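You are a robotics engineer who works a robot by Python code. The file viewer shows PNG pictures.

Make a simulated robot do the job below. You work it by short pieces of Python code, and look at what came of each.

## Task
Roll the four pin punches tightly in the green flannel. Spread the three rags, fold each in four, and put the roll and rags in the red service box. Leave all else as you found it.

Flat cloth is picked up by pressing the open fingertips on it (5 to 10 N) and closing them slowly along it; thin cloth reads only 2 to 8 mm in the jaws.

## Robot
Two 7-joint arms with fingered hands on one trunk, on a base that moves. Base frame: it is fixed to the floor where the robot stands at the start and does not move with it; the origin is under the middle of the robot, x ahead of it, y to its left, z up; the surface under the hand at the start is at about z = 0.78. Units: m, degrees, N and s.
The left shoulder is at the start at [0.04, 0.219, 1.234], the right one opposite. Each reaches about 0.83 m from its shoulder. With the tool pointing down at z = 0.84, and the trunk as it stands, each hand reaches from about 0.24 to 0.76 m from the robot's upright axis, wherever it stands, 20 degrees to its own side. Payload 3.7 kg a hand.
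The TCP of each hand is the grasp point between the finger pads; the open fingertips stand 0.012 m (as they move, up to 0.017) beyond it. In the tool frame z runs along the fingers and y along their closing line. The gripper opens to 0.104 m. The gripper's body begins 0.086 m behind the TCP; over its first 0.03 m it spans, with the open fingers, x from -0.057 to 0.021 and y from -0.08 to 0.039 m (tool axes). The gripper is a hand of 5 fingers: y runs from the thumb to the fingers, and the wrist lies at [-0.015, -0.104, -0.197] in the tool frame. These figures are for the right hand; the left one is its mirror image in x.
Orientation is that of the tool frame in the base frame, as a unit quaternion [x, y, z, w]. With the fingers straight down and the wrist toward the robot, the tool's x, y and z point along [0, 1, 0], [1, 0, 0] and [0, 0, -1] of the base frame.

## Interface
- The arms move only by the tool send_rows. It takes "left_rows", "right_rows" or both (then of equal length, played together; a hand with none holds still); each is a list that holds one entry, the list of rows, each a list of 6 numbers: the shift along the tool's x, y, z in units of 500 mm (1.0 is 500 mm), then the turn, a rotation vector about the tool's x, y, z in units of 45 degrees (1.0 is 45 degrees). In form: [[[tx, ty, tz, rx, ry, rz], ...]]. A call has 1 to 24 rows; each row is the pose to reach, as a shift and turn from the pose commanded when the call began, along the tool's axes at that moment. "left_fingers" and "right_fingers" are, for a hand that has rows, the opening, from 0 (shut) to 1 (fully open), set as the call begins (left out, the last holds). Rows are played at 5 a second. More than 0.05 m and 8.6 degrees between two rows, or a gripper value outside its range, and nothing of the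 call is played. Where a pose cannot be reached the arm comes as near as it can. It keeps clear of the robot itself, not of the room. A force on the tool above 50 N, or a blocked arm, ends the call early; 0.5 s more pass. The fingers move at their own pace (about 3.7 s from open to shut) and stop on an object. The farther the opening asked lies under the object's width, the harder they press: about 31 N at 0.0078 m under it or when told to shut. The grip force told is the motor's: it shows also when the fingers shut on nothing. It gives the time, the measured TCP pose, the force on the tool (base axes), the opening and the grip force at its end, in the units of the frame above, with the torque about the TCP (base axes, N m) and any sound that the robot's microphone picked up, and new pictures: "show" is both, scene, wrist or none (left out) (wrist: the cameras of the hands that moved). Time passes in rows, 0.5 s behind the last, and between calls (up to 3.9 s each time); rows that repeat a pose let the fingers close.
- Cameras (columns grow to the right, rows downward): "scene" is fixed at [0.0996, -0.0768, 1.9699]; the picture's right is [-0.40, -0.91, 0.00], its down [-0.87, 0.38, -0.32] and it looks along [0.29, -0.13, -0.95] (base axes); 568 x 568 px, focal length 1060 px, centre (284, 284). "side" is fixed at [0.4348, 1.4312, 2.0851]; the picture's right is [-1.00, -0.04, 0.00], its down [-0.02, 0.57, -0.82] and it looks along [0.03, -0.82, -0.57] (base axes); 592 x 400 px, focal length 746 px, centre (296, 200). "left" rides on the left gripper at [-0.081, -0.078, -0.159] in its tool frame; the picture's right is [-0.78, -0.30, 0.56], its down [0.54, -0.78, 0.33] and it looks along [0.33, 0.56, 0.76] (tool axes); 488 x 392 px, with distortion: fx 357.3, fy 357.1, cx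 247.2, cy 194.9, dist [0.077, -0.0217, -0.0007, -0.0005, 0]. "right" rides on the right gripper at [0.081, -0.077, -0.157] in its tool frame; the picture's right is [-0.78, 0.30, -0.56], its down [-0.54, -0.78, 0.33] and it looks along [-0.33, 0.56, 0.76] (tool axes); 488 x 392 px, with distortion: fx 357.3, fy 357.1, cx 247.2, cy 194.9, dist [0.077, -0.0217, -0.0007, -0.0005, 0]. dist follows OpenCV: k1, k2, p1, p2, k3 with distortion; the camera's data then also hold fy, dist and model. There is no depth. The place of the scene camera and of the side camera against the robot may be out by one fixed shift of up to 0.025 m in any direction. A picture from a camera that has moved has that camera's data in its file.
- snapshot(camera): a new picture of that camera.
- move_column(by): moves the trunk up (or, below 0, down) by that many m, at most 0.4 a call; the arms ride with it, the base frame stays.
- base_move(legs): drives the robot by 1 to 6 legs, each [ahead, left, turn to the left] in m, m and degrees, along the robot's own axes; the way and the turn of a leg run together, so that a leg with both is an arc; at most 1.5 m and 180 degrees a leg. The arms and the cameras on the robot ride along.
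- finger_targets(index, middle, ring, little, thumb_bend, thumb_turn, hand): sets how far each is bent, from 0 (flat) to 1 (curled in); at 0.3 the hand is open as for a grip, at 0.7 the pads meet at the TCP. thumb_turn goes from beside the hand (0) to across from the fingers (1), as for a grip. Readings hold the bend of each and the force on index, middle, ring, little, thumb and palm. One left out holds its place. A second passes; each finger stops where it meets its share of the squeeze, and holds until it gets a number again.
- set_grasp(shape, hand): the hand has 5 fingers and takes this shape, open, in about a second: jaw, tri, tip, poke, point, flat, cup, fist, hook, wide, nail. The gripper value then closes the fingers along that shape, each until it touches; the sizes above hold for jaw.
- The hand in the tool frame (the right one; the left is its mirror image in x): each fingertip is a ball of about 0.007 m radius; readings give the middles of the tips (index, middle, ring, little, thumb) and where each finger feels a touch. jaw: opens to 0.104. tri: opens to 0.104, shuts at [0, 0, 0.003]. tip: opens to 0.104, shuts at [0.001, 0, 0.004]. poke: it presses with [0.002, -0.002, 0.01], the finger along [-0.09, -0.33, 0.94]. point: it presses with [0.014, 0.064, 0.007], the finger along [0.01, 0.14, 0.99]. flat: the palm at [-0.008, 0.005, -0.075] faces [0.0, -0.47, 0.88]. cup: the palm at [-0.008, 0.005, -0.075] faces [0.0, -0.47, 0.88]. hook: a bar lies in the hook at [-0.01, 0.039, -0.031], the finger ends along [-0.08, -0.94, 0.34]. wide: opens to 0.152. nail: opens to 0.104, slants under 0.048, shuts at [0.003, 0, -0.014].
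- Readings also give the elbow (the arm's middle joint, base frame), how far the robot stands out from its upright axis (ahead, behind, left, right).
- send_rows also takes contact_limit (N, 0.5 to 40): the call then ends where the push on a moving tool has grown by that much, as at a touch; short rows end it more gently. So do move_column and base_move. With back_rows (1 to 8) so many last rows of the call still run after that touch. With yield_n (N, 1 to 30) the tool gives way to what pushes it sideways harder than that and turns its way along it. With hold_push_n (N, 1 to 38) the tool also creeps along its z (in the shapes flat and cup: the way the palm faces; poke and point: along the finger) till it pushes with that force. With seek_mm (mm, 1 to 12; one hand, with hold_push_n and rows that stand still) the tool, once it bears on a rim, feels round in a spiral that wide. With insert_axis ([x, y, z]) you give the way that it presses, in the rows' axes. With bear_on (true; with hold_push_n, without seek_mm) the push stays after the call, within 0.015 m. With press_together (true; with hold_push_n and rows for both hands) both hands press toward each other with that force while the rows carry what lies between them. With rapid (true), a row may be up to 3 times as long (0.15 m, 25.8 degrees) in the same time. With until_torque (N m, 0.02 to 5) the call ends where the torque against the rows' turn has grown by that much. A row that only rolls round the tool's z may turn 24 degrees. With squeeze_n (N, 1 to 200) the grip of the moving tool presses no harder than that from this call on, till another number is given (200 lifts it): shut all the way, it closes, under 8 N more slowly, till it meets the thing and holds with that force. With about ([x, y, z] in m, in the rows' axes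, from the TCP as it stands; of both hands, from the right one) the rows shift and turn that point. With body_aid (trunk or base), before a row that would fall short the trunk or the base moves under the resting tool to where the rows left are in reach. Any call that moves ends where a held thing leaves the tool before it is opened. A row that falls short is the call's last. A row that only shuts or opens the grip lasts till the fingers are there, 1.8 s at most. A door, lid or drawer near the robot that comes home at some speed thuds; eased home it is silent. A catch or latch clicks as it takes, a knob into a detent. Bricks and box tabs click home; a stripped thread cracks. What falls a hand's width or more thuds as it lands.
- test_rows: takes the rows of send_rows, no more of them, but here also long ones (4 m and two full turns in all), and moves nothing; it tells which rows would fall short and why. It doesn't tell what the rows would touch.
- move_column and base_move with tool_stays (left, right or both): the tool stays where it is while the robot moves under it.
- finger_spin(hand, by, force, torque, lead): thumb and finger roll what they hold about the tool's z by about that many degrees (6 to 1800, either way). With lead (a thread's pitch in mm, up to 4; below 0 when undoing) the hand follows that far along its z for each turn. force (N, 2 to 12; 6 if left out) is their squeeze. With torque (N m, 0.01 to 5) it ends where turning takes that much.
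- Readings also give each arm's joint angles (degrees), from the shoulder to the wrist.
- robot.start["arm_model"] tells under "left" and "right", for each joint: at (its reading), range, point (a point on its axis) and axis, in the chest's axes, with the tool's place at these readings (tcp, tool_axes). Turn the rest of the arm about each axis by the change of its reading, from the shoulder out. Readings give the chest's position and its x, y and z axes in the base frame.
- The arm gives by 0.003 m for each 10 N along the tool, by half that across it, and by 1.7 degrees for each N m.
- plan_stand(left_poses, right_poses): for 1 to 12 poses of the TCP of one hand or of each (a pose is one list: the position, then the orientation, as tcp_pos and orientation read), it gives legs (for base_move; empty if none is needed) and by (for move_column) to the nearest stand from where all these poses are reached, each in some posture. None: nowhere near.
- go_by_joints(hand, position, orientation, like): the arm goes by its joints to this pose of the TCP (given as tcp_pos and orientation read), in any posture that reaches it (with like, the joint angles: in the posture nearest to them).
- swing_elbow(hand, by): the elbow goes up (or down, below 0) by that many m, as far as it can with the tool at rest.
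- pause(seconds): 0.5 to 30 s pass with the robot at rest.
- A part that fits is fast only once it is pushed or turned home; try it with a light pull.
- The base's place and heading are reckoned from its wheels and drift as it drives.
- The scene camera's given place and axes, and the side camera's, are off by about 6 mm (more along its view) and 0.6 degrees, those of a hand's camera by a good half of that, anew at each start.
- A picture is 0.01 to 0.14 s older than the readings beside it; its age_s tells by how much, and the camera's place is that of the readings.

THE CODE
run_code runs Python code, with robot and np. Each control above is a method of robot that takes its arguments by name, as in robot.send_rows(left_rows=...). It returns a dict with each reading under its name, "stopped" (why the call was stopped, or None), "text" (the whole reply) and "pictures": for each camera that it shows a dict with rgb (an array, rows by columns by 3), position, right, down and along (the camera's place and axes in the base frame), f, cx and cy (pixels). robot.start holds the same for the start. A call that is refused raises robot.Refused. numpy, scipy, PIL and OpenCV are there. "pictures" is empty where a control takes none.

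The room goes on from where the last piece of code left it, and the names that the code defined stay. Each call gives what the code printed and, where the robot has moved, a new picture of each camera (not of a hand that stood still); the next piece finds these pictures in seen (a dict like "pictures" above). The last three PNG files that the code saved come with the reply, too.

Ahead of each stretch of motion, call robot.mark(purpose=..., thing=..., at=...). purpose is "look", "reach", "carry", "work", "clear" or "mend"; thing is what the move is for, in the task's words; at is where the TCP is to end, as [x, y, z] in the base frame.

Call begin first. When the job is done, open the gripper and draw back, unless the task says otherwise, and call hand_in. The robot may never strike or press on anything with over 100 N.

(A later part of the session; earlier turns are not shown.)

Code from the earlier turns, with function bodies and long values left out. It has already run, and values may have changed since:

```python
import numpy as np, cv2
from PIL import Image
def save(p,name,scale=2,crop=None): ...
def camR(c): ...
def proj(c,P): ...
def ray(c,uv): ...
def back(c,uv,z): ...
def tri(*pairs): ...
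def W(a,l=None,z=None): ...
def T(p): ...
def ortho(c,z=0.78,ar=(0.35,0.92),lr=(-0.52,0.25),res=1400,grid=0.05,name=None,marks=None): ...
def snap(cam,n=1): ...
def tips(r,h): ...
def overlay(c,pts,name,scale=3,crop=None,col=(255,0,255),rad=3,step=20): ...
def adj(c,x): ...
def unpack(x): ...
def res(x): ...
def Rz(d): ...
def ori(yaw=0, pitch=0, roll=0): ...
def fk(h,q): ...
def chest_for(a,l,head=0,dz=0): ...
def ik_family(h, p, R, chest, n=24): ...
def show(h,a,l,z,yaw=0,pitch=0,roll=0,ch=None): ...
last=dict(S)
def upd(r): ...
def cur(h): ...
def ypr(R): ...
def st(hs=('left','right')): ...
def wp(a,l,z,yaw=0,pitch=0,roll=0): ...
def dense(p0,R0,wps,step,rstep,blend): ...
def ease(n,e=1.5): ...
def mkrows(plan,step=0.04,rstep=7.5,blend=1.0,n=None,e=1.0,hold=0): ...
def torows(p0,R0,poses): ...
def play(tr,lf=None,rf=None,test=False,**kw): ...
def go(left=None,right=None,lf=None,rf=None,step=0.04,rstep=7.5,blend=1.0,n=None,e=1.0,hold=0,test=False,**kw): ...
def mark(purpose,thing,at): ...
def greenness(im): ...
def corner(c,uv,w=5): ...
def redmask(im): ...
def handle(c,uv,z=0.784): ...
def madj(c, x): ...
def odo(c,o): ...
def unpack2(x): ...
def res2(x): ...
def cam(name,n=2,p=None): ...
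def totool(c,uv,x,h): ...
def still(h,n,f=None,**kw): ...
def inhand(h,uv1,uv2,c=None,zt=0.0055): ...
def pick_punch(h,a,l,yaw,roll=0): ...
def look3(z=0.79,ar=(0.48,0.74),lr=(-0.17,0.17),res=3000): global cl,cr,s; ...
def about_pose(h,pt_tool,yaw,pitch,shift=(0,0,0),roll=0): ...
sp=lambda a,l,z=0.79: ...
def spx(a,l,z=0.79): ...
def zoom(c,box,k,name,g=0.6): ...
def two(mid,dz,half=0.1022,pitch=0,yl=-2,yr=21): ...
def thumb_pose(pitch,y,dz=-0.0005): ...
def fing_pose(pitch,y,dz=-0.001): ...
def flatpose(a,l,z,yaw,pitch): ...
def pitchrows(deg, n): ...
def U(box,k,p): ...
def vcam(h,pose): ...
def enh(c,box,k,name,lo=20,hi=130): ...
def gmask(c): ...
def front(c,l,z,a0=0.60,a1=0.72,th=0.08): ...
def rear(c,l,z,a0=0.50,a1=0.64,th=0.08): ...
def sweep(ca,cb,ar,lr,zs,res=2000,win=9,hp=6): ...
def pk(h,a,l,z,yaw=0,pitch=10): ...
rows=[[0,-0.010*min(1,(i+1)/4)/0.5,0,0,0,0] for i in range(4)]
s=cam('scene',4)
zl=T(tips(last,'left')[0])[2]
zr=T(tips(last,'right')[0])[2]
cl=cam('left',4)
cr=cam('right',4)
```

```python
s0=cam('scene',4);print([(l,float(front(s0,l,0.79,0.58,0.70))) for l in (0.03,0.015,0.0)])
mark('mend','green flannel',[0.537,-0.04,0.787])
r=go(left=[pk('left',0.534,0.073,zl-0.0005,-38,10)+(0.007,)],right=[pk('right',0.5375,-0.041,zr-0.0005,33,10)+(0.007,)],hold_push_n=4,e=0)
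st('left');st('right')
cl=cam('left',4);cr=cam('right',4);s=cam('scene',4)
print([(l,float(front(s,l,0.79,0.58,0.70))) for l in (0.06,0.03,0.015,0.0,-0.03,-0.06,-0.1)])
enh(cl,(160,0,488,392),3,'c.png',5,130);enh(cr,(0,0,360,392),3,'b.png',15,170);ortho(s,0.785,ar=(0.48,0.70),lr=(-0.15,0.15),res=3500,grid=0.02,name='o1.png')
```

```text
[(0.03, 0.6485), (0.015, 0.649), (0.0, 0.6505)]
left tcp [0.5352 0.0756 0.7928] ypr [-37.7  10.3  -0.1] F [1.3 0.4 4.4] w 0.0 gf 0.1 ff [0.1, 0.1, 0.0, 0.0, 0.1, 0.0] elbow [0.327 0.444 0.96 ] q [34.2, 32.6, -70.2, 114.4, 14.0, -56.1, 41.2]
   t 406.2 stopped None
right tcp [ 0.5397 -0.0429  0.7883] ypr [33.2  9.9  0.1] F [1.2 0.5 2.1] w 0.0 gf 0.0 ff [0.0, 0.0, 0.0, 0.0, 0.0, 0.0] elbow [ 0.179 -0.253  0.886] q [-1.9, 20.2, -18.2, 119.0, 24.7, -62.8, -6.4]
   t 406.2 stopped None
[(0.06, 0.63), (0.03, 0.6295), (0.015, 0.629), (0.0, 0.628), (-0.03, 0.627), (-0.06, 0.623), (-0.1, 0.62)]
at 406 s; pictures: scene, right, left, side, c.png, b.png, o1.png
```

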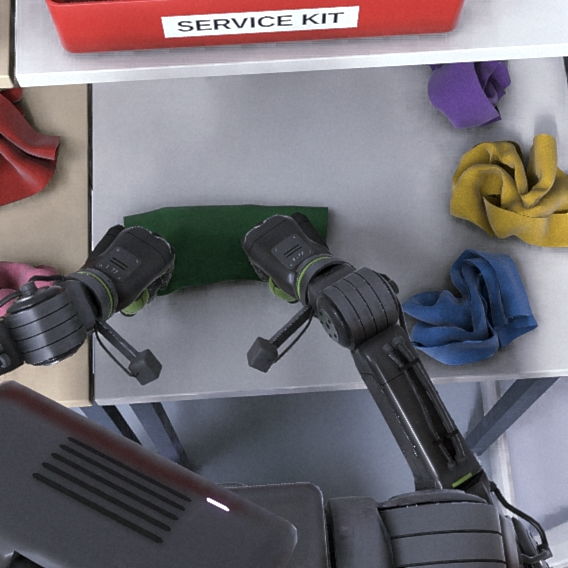

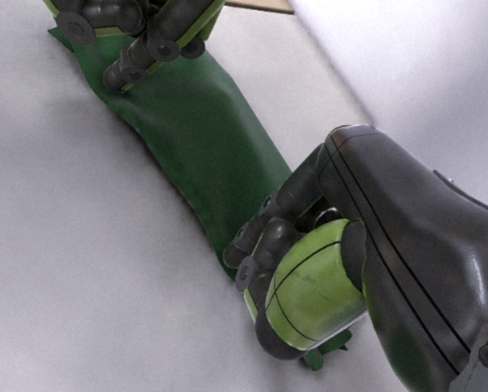

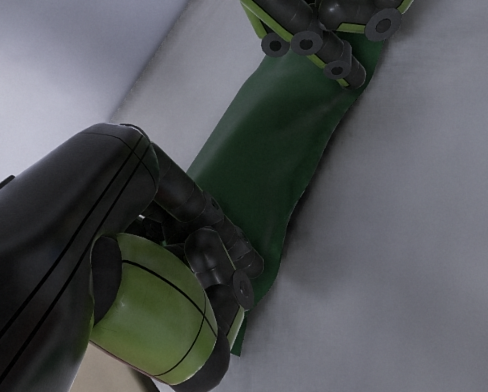

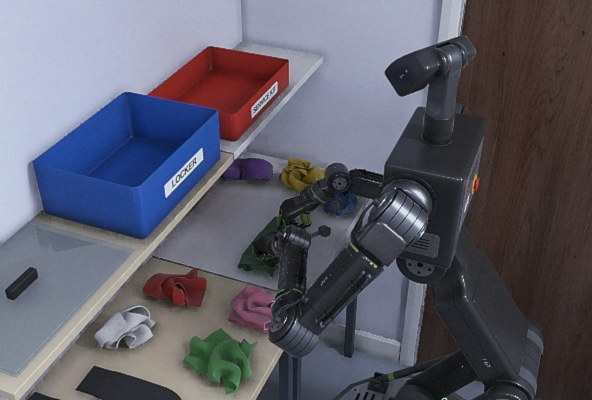

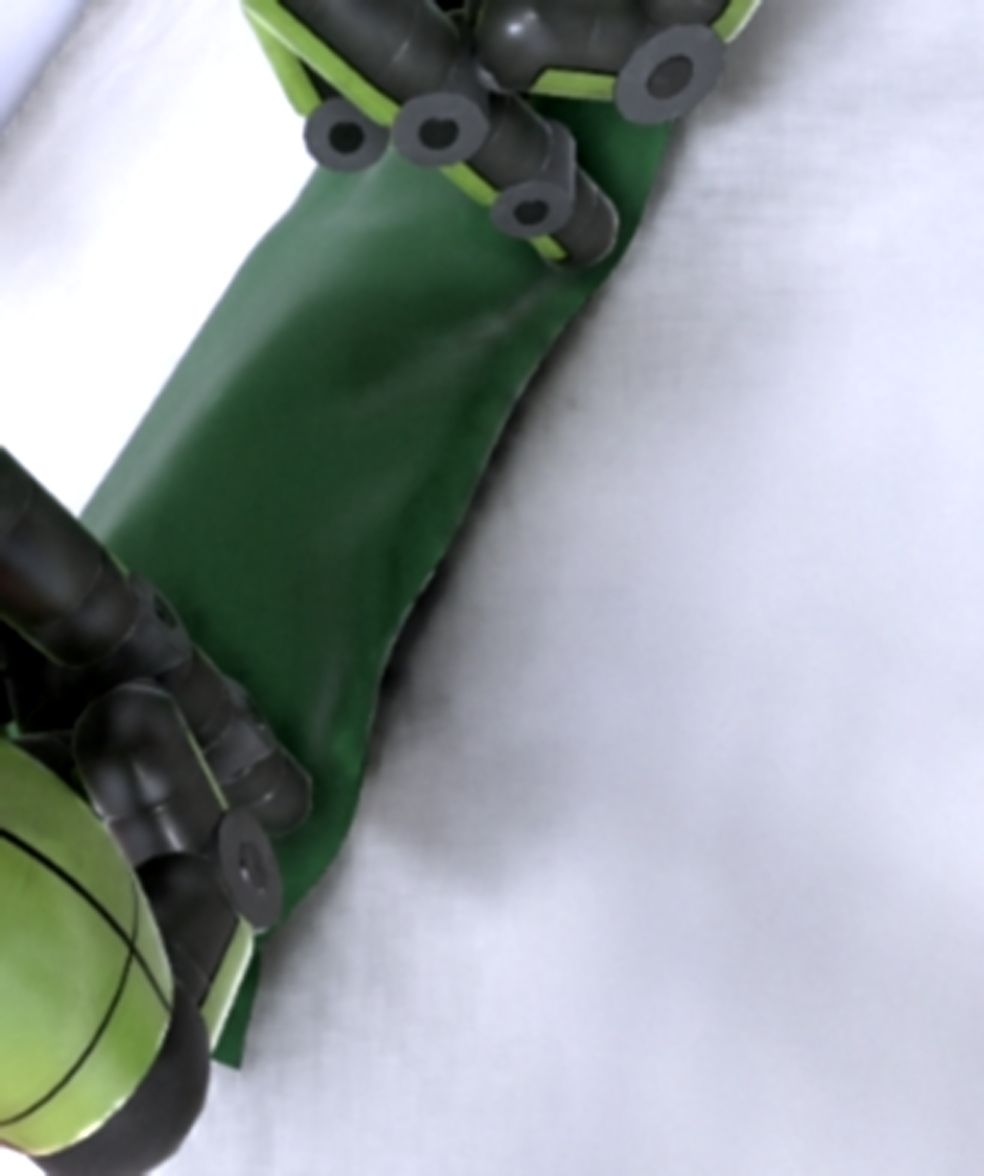

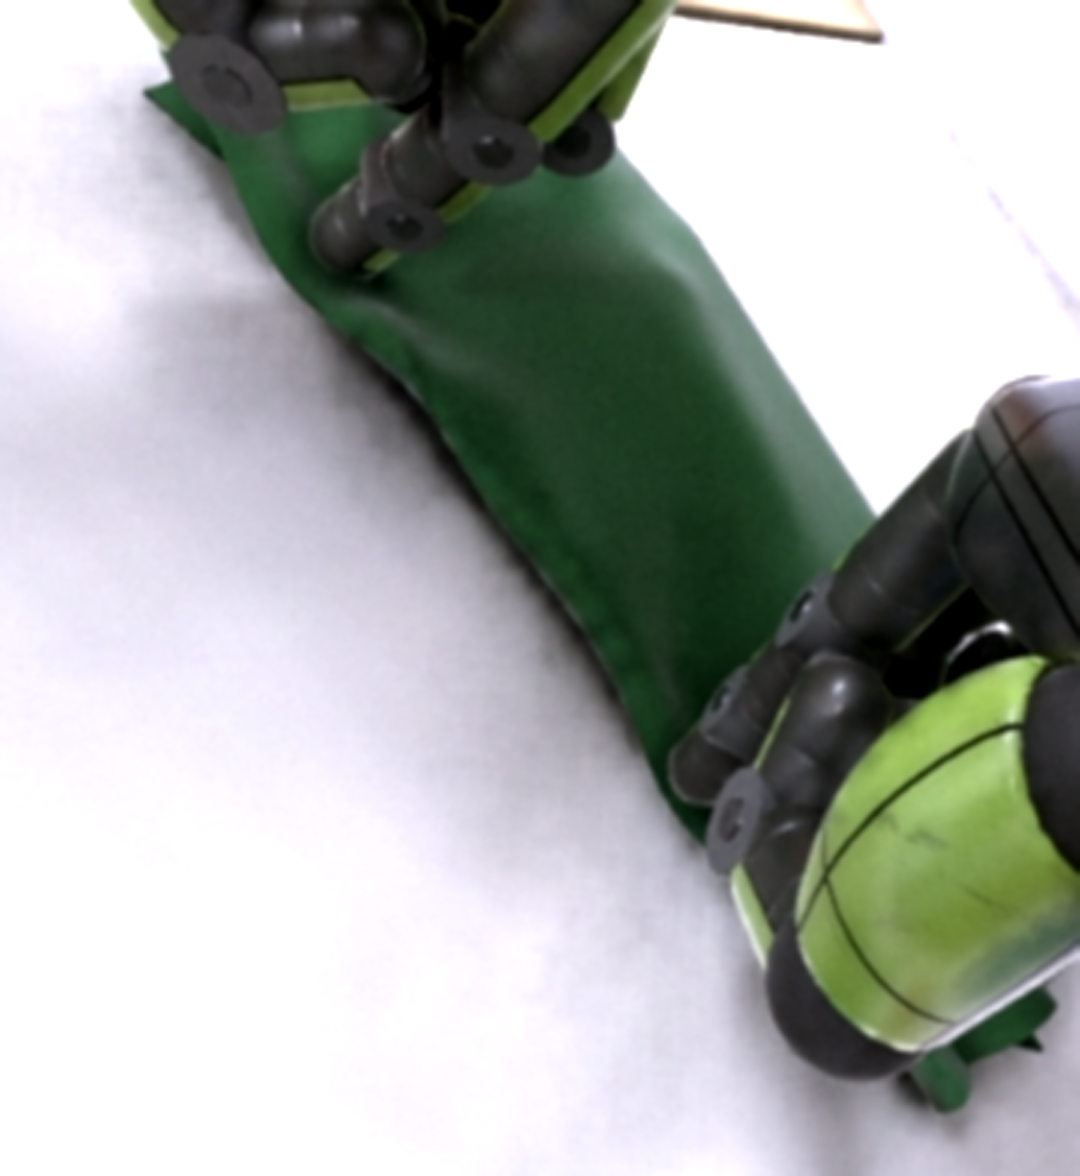

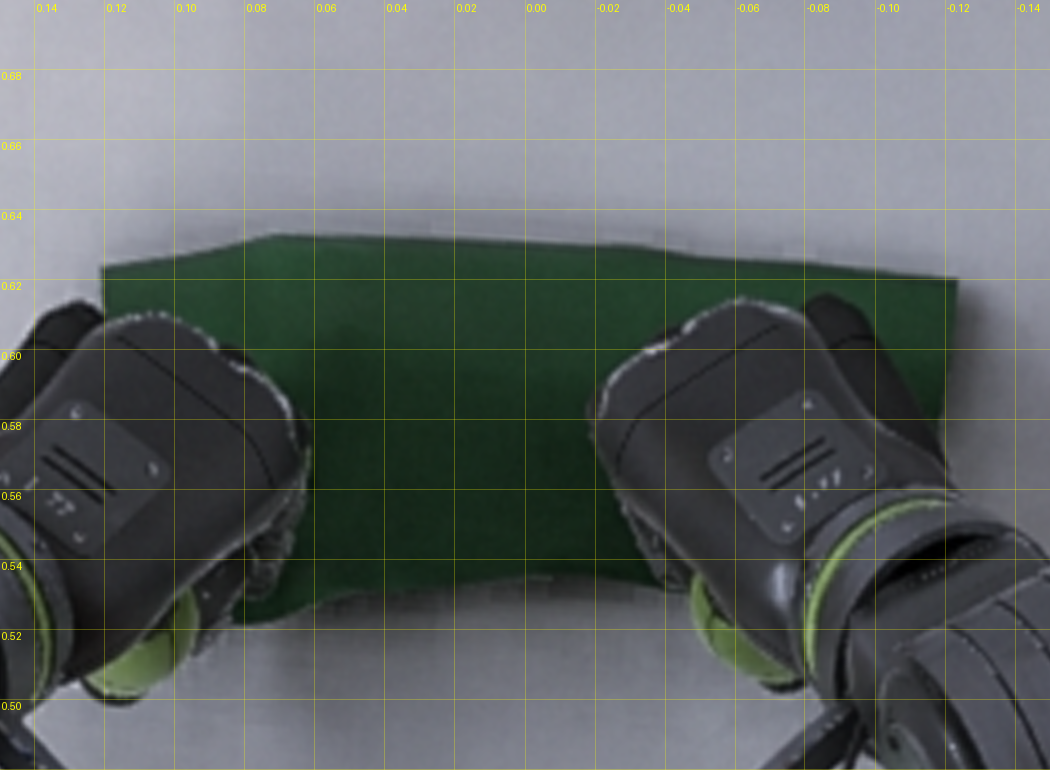

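```python
r=go(left=[pk('left',0.514,0.074,zl-0.0005,-38,10)+(0.007,)],right=[pk('right',0.519,-0.042,zr-0.0005,33,10)+(0.007,)],hold_push_n=4,e=0)
st('left');st('right')
s=cam('scene',4)
print([(l,float(front(s,l,0.79,0.58,0.70))) for l in (0.06,0.03,0.015,0.0,-0.03,-0.06,-0.1)])
mark('reach','green flannel',[0.52,-0.095,0.84])
r=go(left=[pk('left',0.514,0.075,0.805,-38,10)+(0.012,),wp(0.512,0.115,0.84,-45,5)],right=[pk('right',0.519,-0.043,0.80,33,10)+(0.012,),wp(0.517,-0.105,0.836,40,5)])
st('left');st('right')
cl=cam('left',6);cr=cam('right',6);s=cam('scene',4)
enh(cl,(200,0,488,330),4,'c.png',5,130);enh(cr,(0,0,290,330),4,'b.png',15,170);ortho(s,0.785,ar=(0.48,0.70),lr=(-0.15,0.15),res=3500,grid=0.02,name='o1.png')
```

```text
left tcp [0.5141 0.0767 0.7919] ypr [-38.4   9.9   0.3] F [ 0.6 -1.7  2.3] w 0.0 gf 0.0 ff [0.0, 0.0, 0.1, 0.0, 0.1, 0.1] elbow [0.317 0.449 0.956] q [32.0, 33.5, -70.8, 117.8, 11.5, -57.8, 42.0]
   t 407.5 stopped None
right tcp [ 0.5215 -0.0442  0.7889] ypr [32.6  9.9  0.2] F [-0.1  0.4  3.2] w 0.0 gf 0.1 ff [0.0, 0.0, 0.0, 0.0, 0.1, 0.1] elbow [ 0.161 -0.256  0.887] q [-5.3, 20.7, -17.9, 122.3, 23.3, -62.6, -5.4]
   t 407.5 stopped None
[(0.06, 0.618), (0.03, 0.6165), (0.015, 0.6165), (0.0, 0.6165), (-0.03, 0.617), (-0.06, 0.615), (-0.1, 0.6125)]
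left tcp [0.5119 0.1148 0.8396] ypr [-44.8   4.9  -0.1] F [-0.1 -0.3  0. ] w 0.0 gf 0.0 ff [0.0, 0.0, 0.0, 0.1, 0.0, 0.0] elbow [0.335 0.486 1.003] q [41.2, 41.5, -68.9, 124.1, 32.1, -60.6, 32.6]
   t 408.9 stopped None
right tcp [ 0.5168 -0.1059  0.8346] ypr [40.   5.1 -0.1] F [ 0.1  0.5 -0.3] w 0.0 gf 0.1 ff [0.0, 0.0, 0.1, 0.0, 0.0, 0.0] elbow [ 0.188 -0.322  0.919] q [-0.3, 33.4, -10.7, 126.0, 43.4, -72.2, -9.9]
   t 408.9 stopped None
at 409 s; pictures: scene, right, left, side, c.png, b.png, o1.png
```

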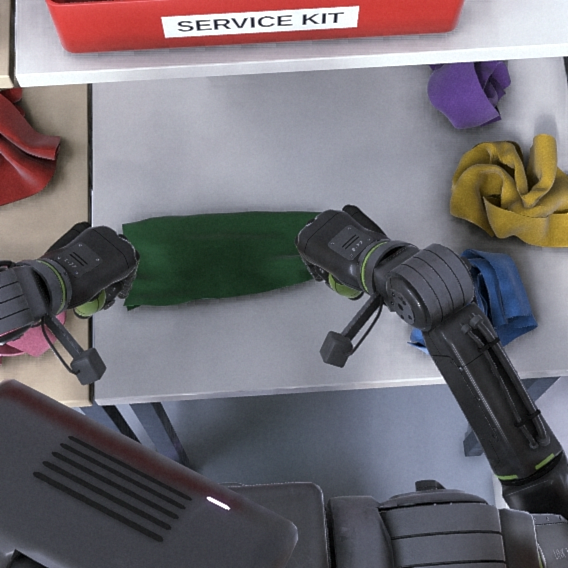

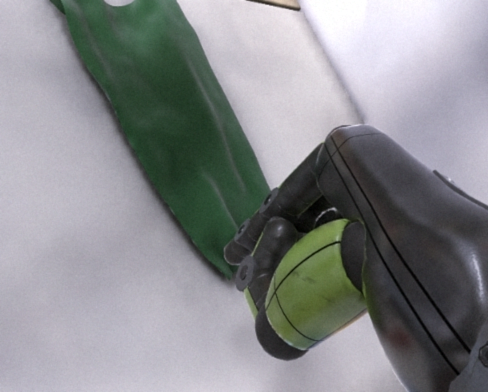

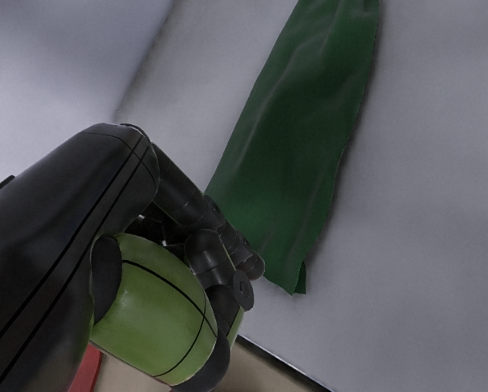

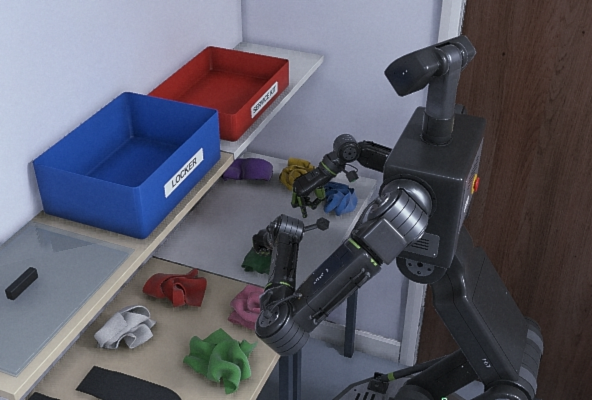

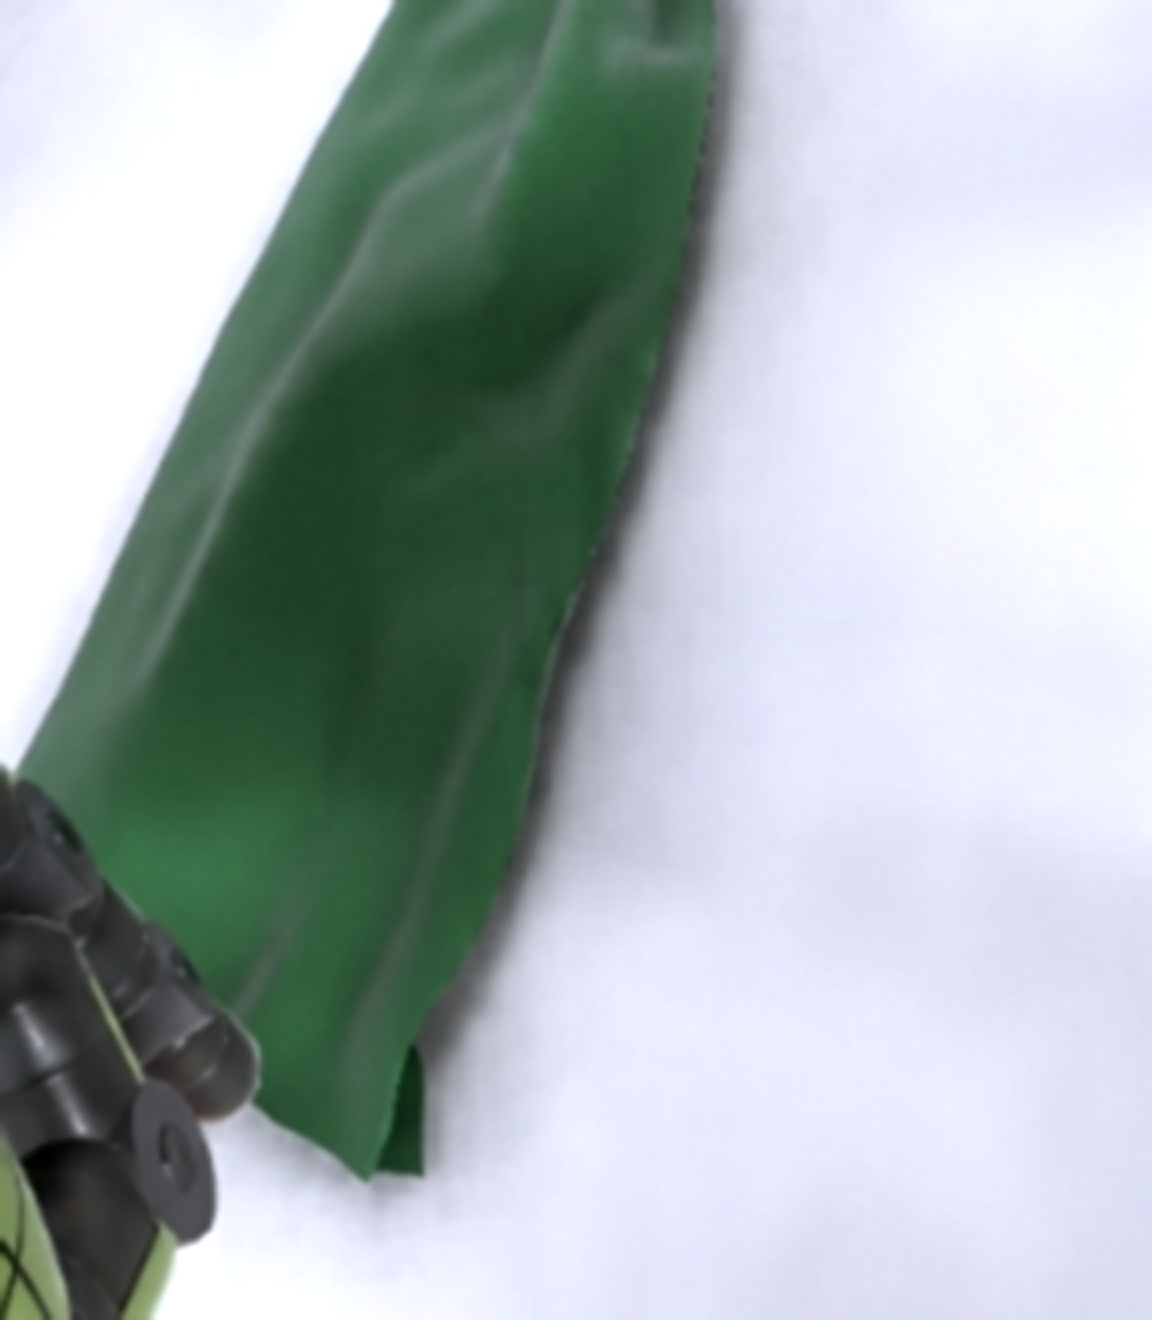

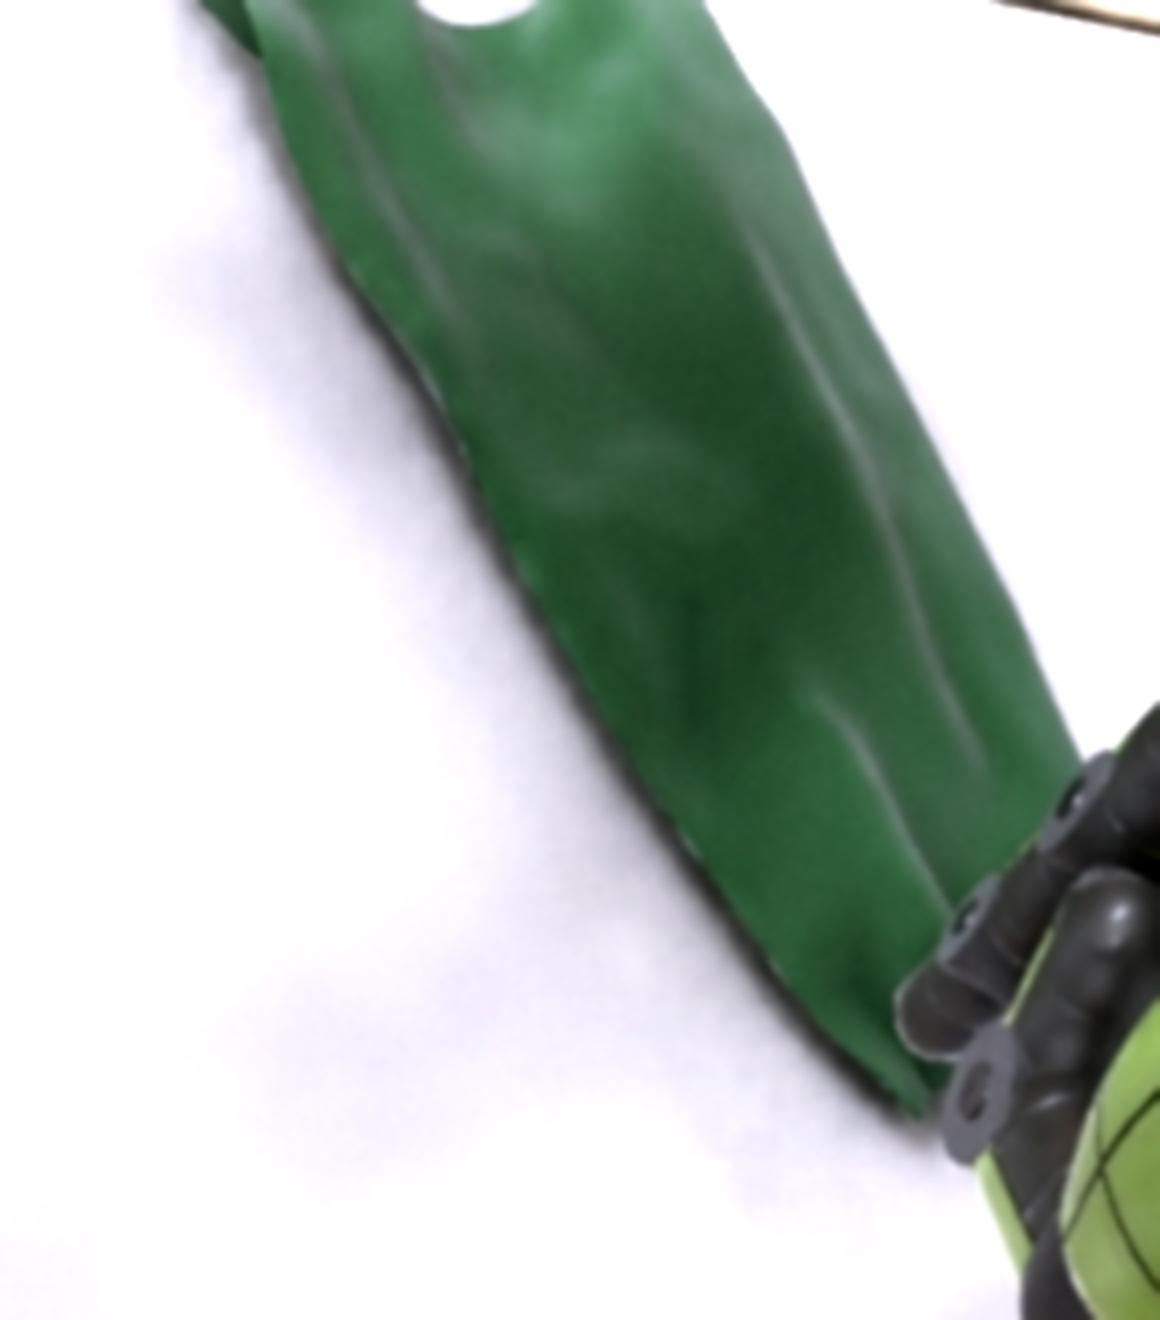

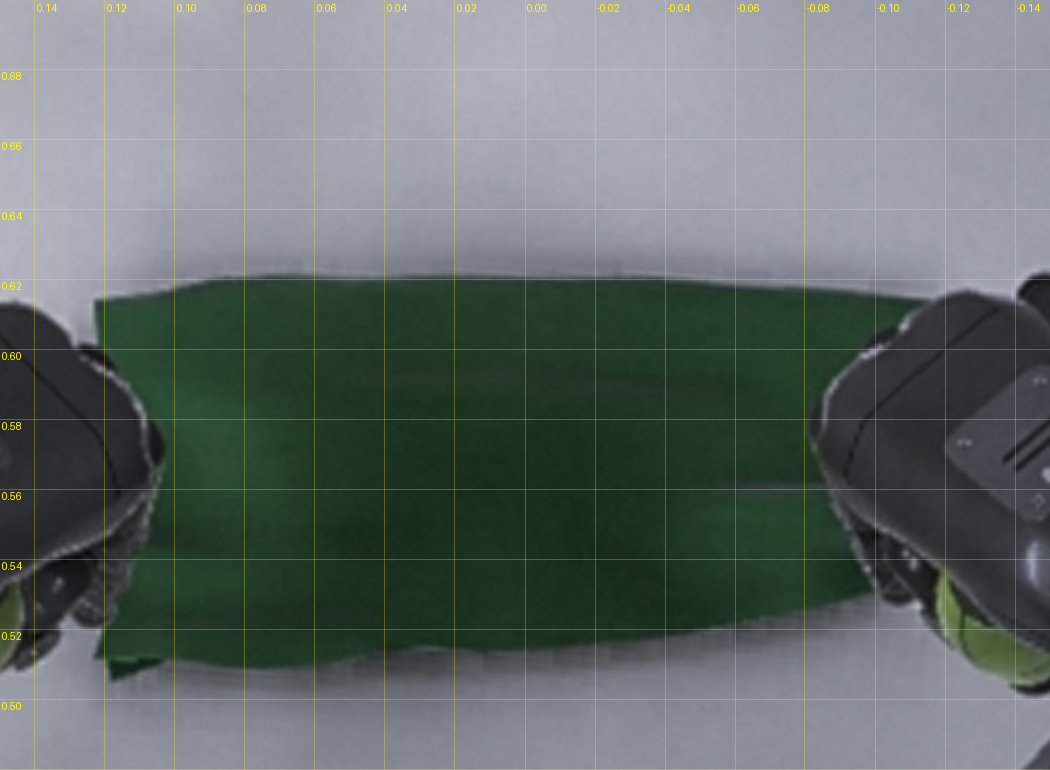

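```python
mark('mend','green flannel',[0.521,-0.072,0.79])
upd(robot.set_grasp(shape='jaw',hand='right'));upd(robot.set_grasp(shape='jaw',hand='left'))
r=go(left=[wp(0.511,0.088,0.815,-22,2)],right=[wp(0.521,-0.075,0.811,18,2)],lf=0.2,rf=0.2,n=10)
r=go(left=[wp(0.511,0.087,0.797,-22,2)+(0.007,)],right=[wp(0.521,-0.074,0.792,18,2)+(0.007,)])
r=still(['left','right'],2,None,hold_push_n=5);st('left');st('right')
cl=cam('left',4);cr=cam('right',4)
enh(cl,(160,60,488,392),3,'c.png',5,130);enh(cr,(0,60,330,392),3,'b.png',15,170)
```

```text
left tcp [0.5107 0.0869 0.7943] ypr [-22.    1.9  -0.2] F [ 0.2 -0.2  1.7] w 0.0198 gf 0.1 ff [0.0, 0.1, 0.0, 0.0, 1.2, 0.0] elbow [0.33  0.422 0.948] q [33.3, 27.9, -70.2, 118.3, 10.1, -77.5, 54.4]
   t 415.7 stopped None
right tcp [ 0.5208 -0.0733  0.7907] ypr [18.2  2.2 -0. ] F [-0.1  0.8  3.6] w 0.0213 gf 0.0 ff [0.0, 0.0, 0.1, 0.0, 2.4, 0.0] elbow [ 0.174 -0.249  0.884] q [-2.7, 19.4, -18.6, 124.1, 12.1, -75.2, 10.0]
   t 415.7 stopped None
at 416 s; pictures: scene, right, left, side, c.png, b.png
```

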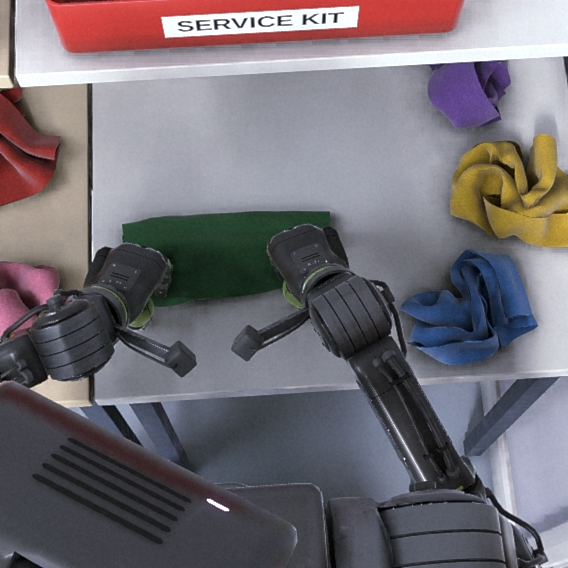

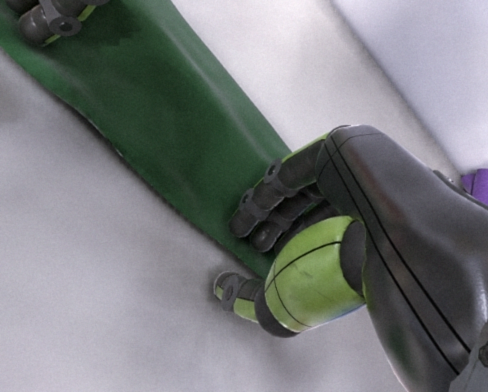

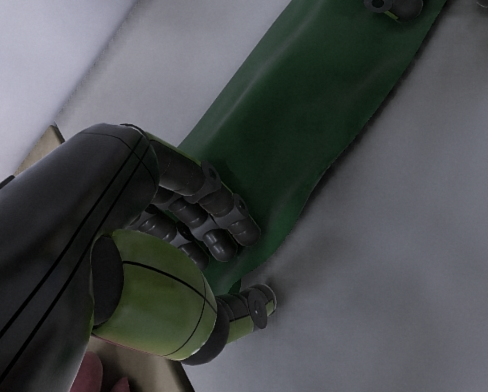

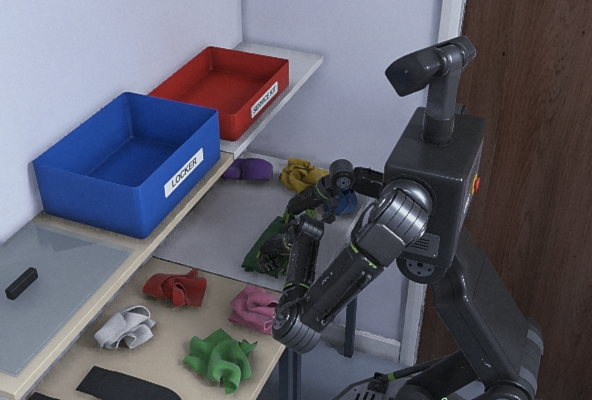

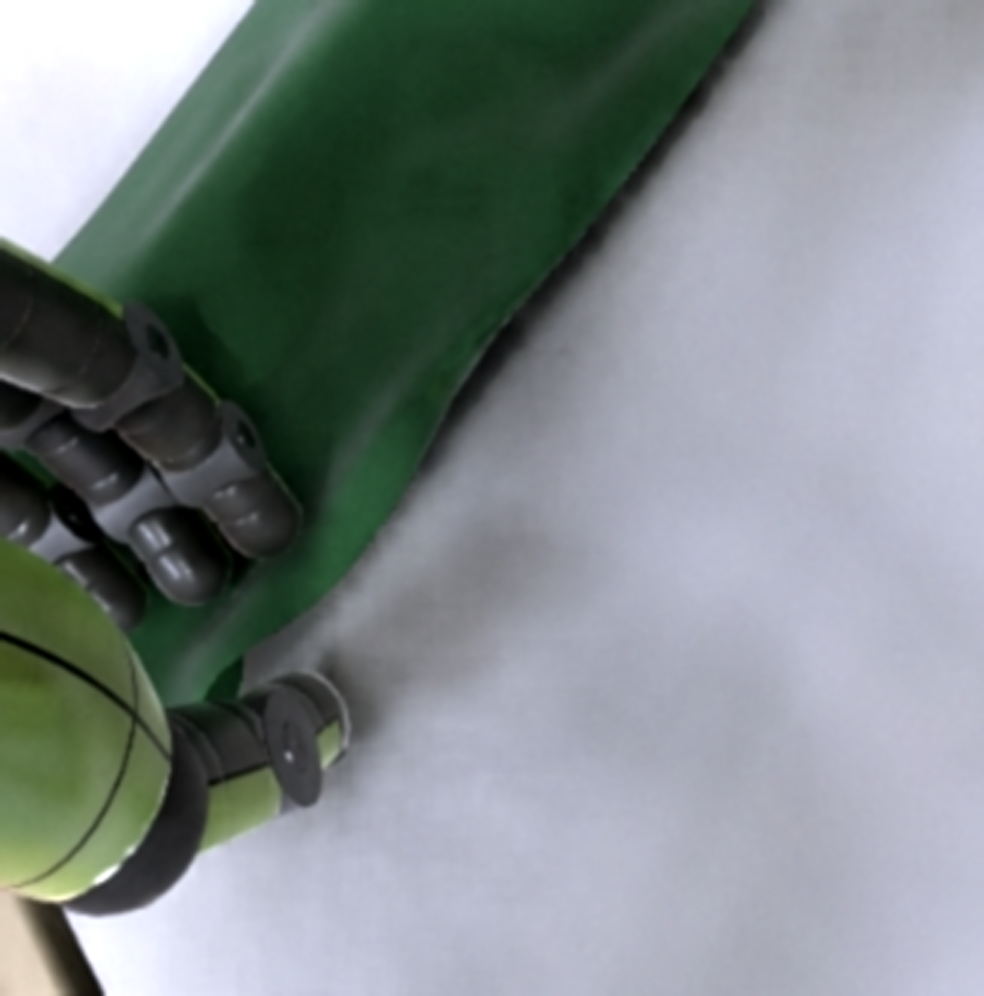

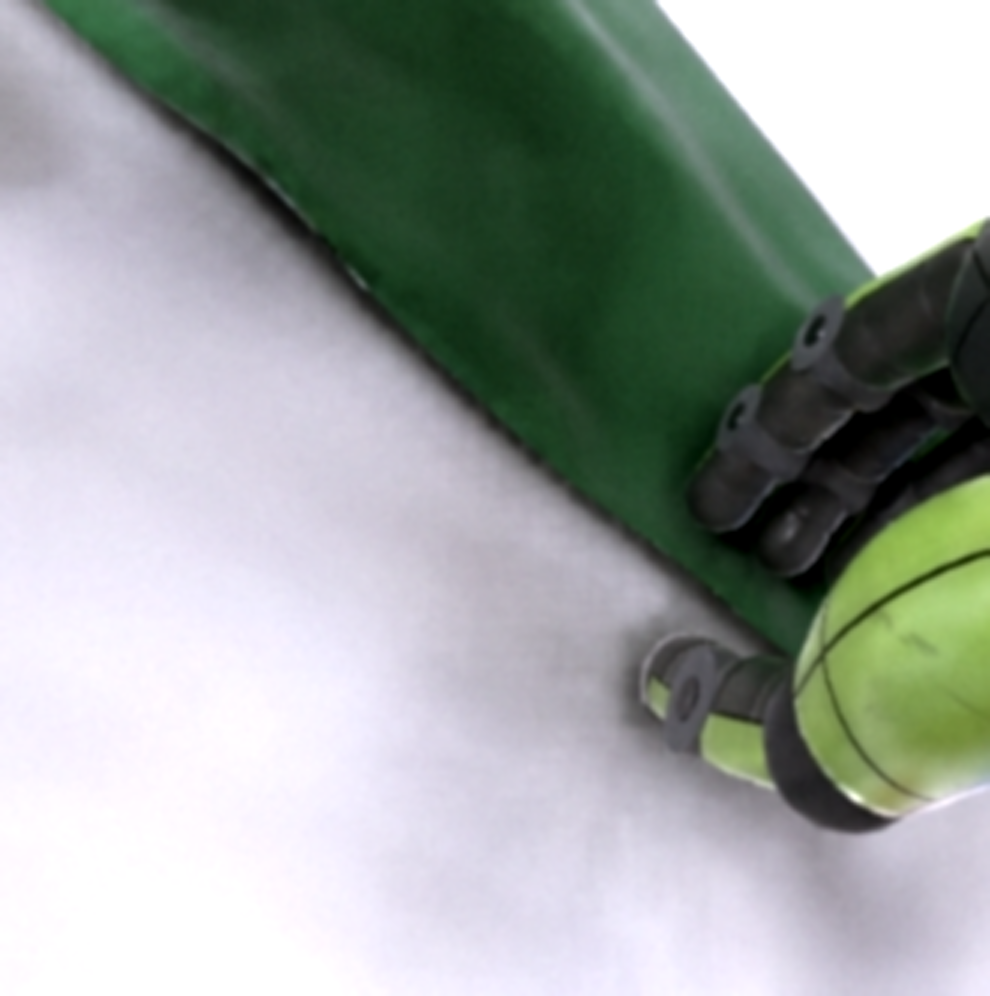

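```python
print(st('left')); print(st('right'))
```

```text
left tcp [0.5107 0.0869 0.7943] ypr [-22.    1.9  -0.2] F [ 0.2 -0.2  1.7] w 0.0198 gf 0.1 ff [0.0, 0.1, 0.0, 0.0, 1.2, 0.0] elbow [0.33  0.422 0.948] q [33.3, 27.9, -70.2, 118.3, 10.1, -77.5, 54.4]
   t 415.7 stopped None
None
right tcp [ 0.5208 -0.0733  0.7907] ypr [18.2  2.2 -0. ] F [-0.1  0.8  3.6] w 0.0213 gf 0.0 ff [0.0, 0.0, 0.1, 0.0, 2.4, 0.0] elbow [ 0.174 -0.249  0.884] q [-2.7, 19.4, -18.6, 124.1, 12.1, -75.2, 10.0]
   t 415.7 stopped None
None
at 416 s; pictures: none, as the robot has not moved
```

```python
cs=cam('scene');cl=cam('left');cr=cam('right');cd=cam('side')
ortho(cs,0.785,(0.40,0.80),(-0.25,0.22),2000,0.05,'a.png')
Image.fromarray(np.hstack([cv2.resize(cl['rgb'],None,fx=1.6,fy=1.6,interpolation=cv2.INTER_CUBIC),cv2.resize(cr['rgb'],None,fx=1.6,fy=1.6,interpolation=cv2.INTER_CUBIC)])).save('b.png')
Image.fromarray(cv2.resize(cd['rgb'],None,fx=2,fy=2,interpolation=cv2.INTER_CUBIC)).save('c.png')
```

```text
at 416 s; pictures: a.png, b.png, c.png
```

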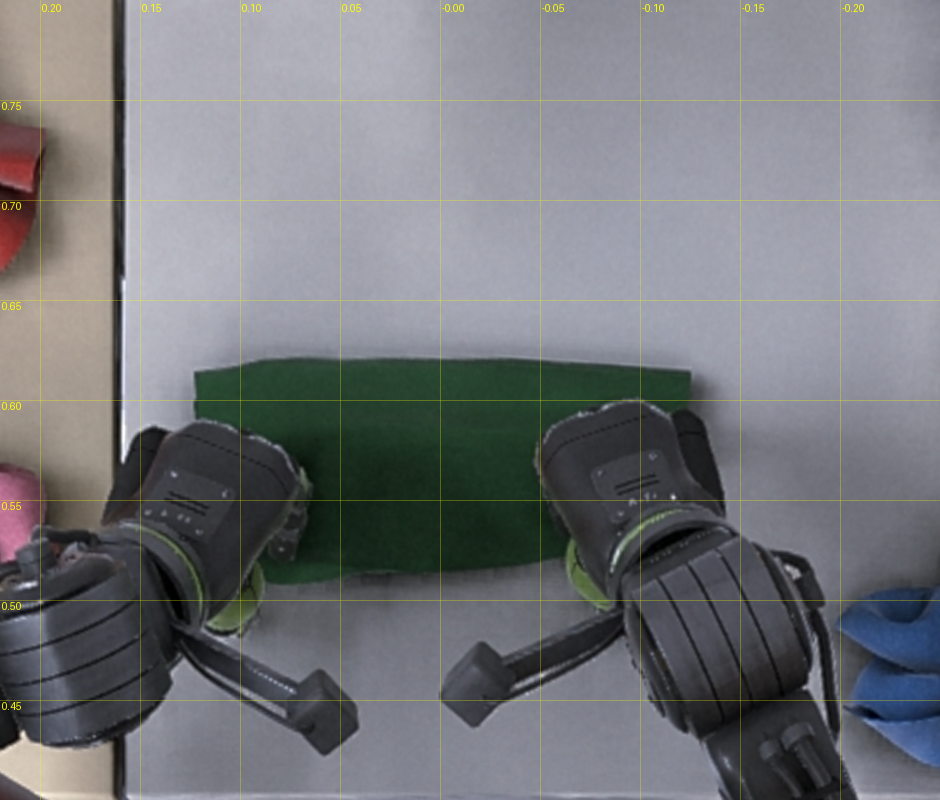

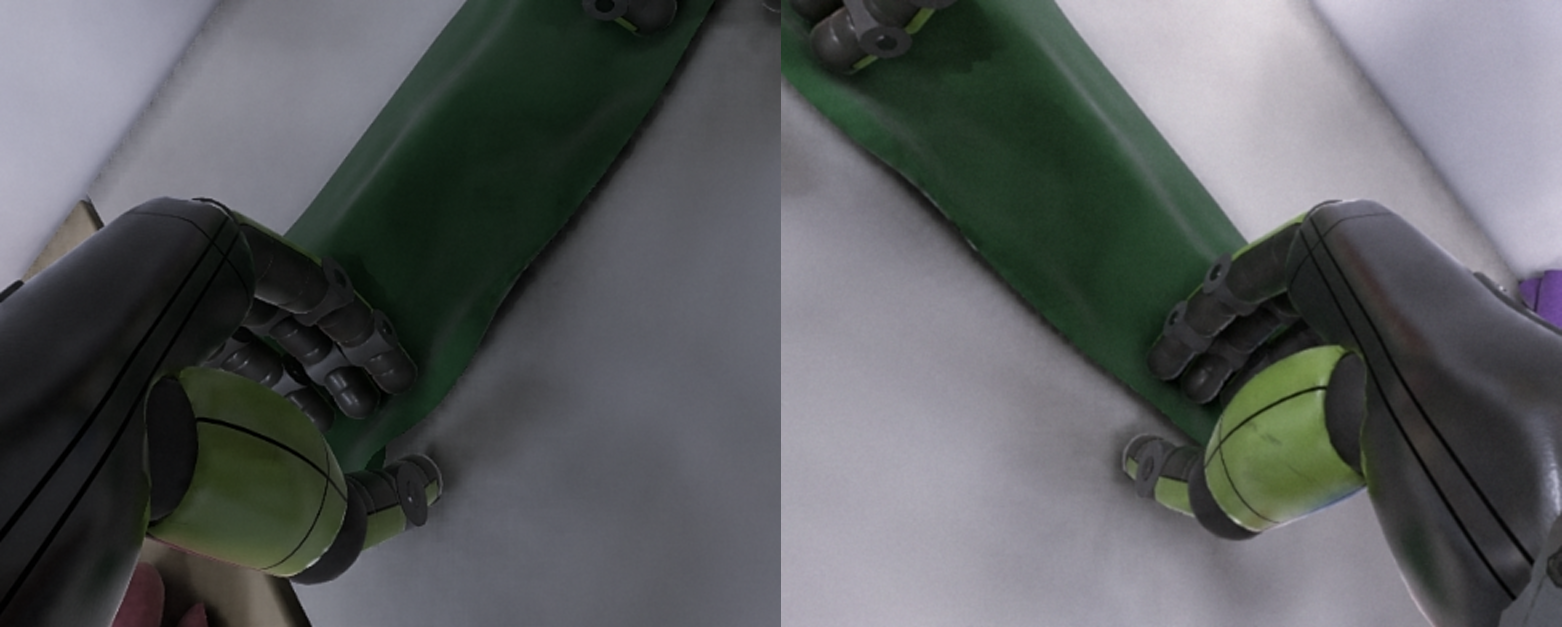

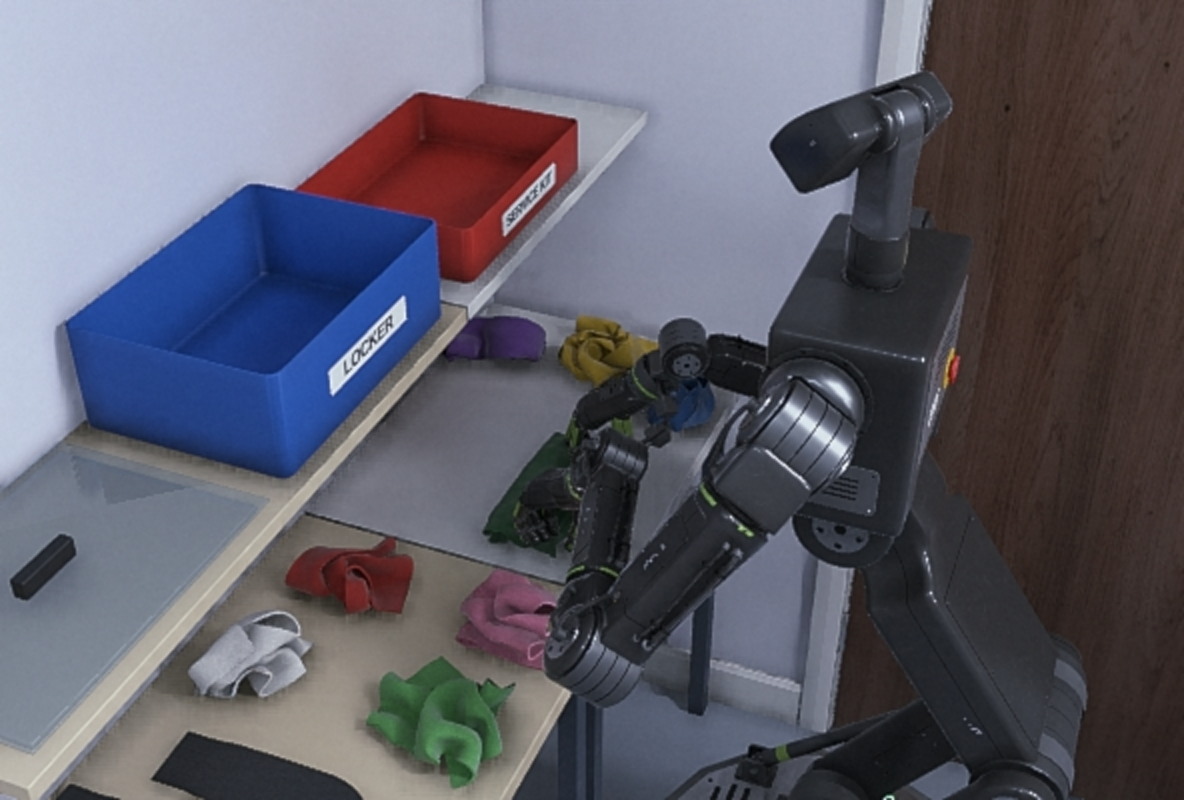

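```python
mark('mend','green flannel',[0.52,0.08,0.83])
rows=[[0,0,0,0,0,0]]*7
r=upd(robot.send_rows(left_rows=[rows],right_rows=[rows],left_fingers=0.0,right_fingers=0.0,hold_push_n=6,squeeze_n=15))
st()
go(left=[wp(0.522,0.085,0.825,-22,0,0)],right=[wp(0.532,-0.073,0.821,18,0,0)],step=0.015)
st()
cs=cam('scene');cl=cam('left');cr=cam('right');cd=cam('side')
ortho(cs,0.785,(0.40,0.80),(-0.25,0.22),2000,0.05,'a.png')
Image.fromarray(np.hstack([cv2.resize(cl['rgb'],None,fx=1.6,fy=1.6,interpolation=cv2.INTER_CUBIC),cv2.resize(cr['rgb'],None,fx=1.6,fy=1.6,interpolation=cv2.INTER_CUBIC)])).save('b.png')
```

```text
left tcp [0.5114 0.0858 0.7947] ypr [-22.2   2.2  -0.2] F [ 0.5 -1.2  7.1] w 0.0 gf 15.2 ff [0.1, 0.0, 0.0, 0.1, 0.0, 0.0] elbow [0.329 0.421 0.947] q [33.3, 27.8, -70.1, 118.2, 9.9, -77.2, 54.4]
right tcp [ 0.5214 -0.0729  0.7903] ypr [18.1  2.4 -0. ] F [0.6 0.3 4.8] w 0.0 gf 14.9 ff [0.1, 0.0, 0.0, 0.0, 0.0, 0.0] elbow [ 0.174 -0.249  0.884] q [-2.7, 19.3, -18.7, 124.0, 11.9, -74.9, 10.0]
   t 418.7 stopped None
left tcp [0.5219 0.0859 0.822 ] ypr [-22.1  -0.1   0.4] F [-0.1 -0.3  0.1] w 0.0 gf 14.4 ff [0.0, 0.0, 0.1, 0.0, 0.0, 0.0] elbow [0.348 0.412 0.957] q [37.2, 26.1, -67.6, 118.8, 16.2, -83.0, 52.0]
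right tcp [ 0.5324 -0.0739  0.8177] ypr [17.8 -0.2 -0.1] F [-0.1  0.5 -0.1] w 0.0 gf 6.8 ff [0.0, 0.0, 0.1, 0.0, 0.0, 0.0] elbow [ 0.206 -0.243  0.884] q [3.4, 18.5, -18.4, 124.9, 14.3, -84.2, 10.5]
   t 420.0 stopped None
at 422 s; pictures: scene, right, left, side, a.png, b.png
```

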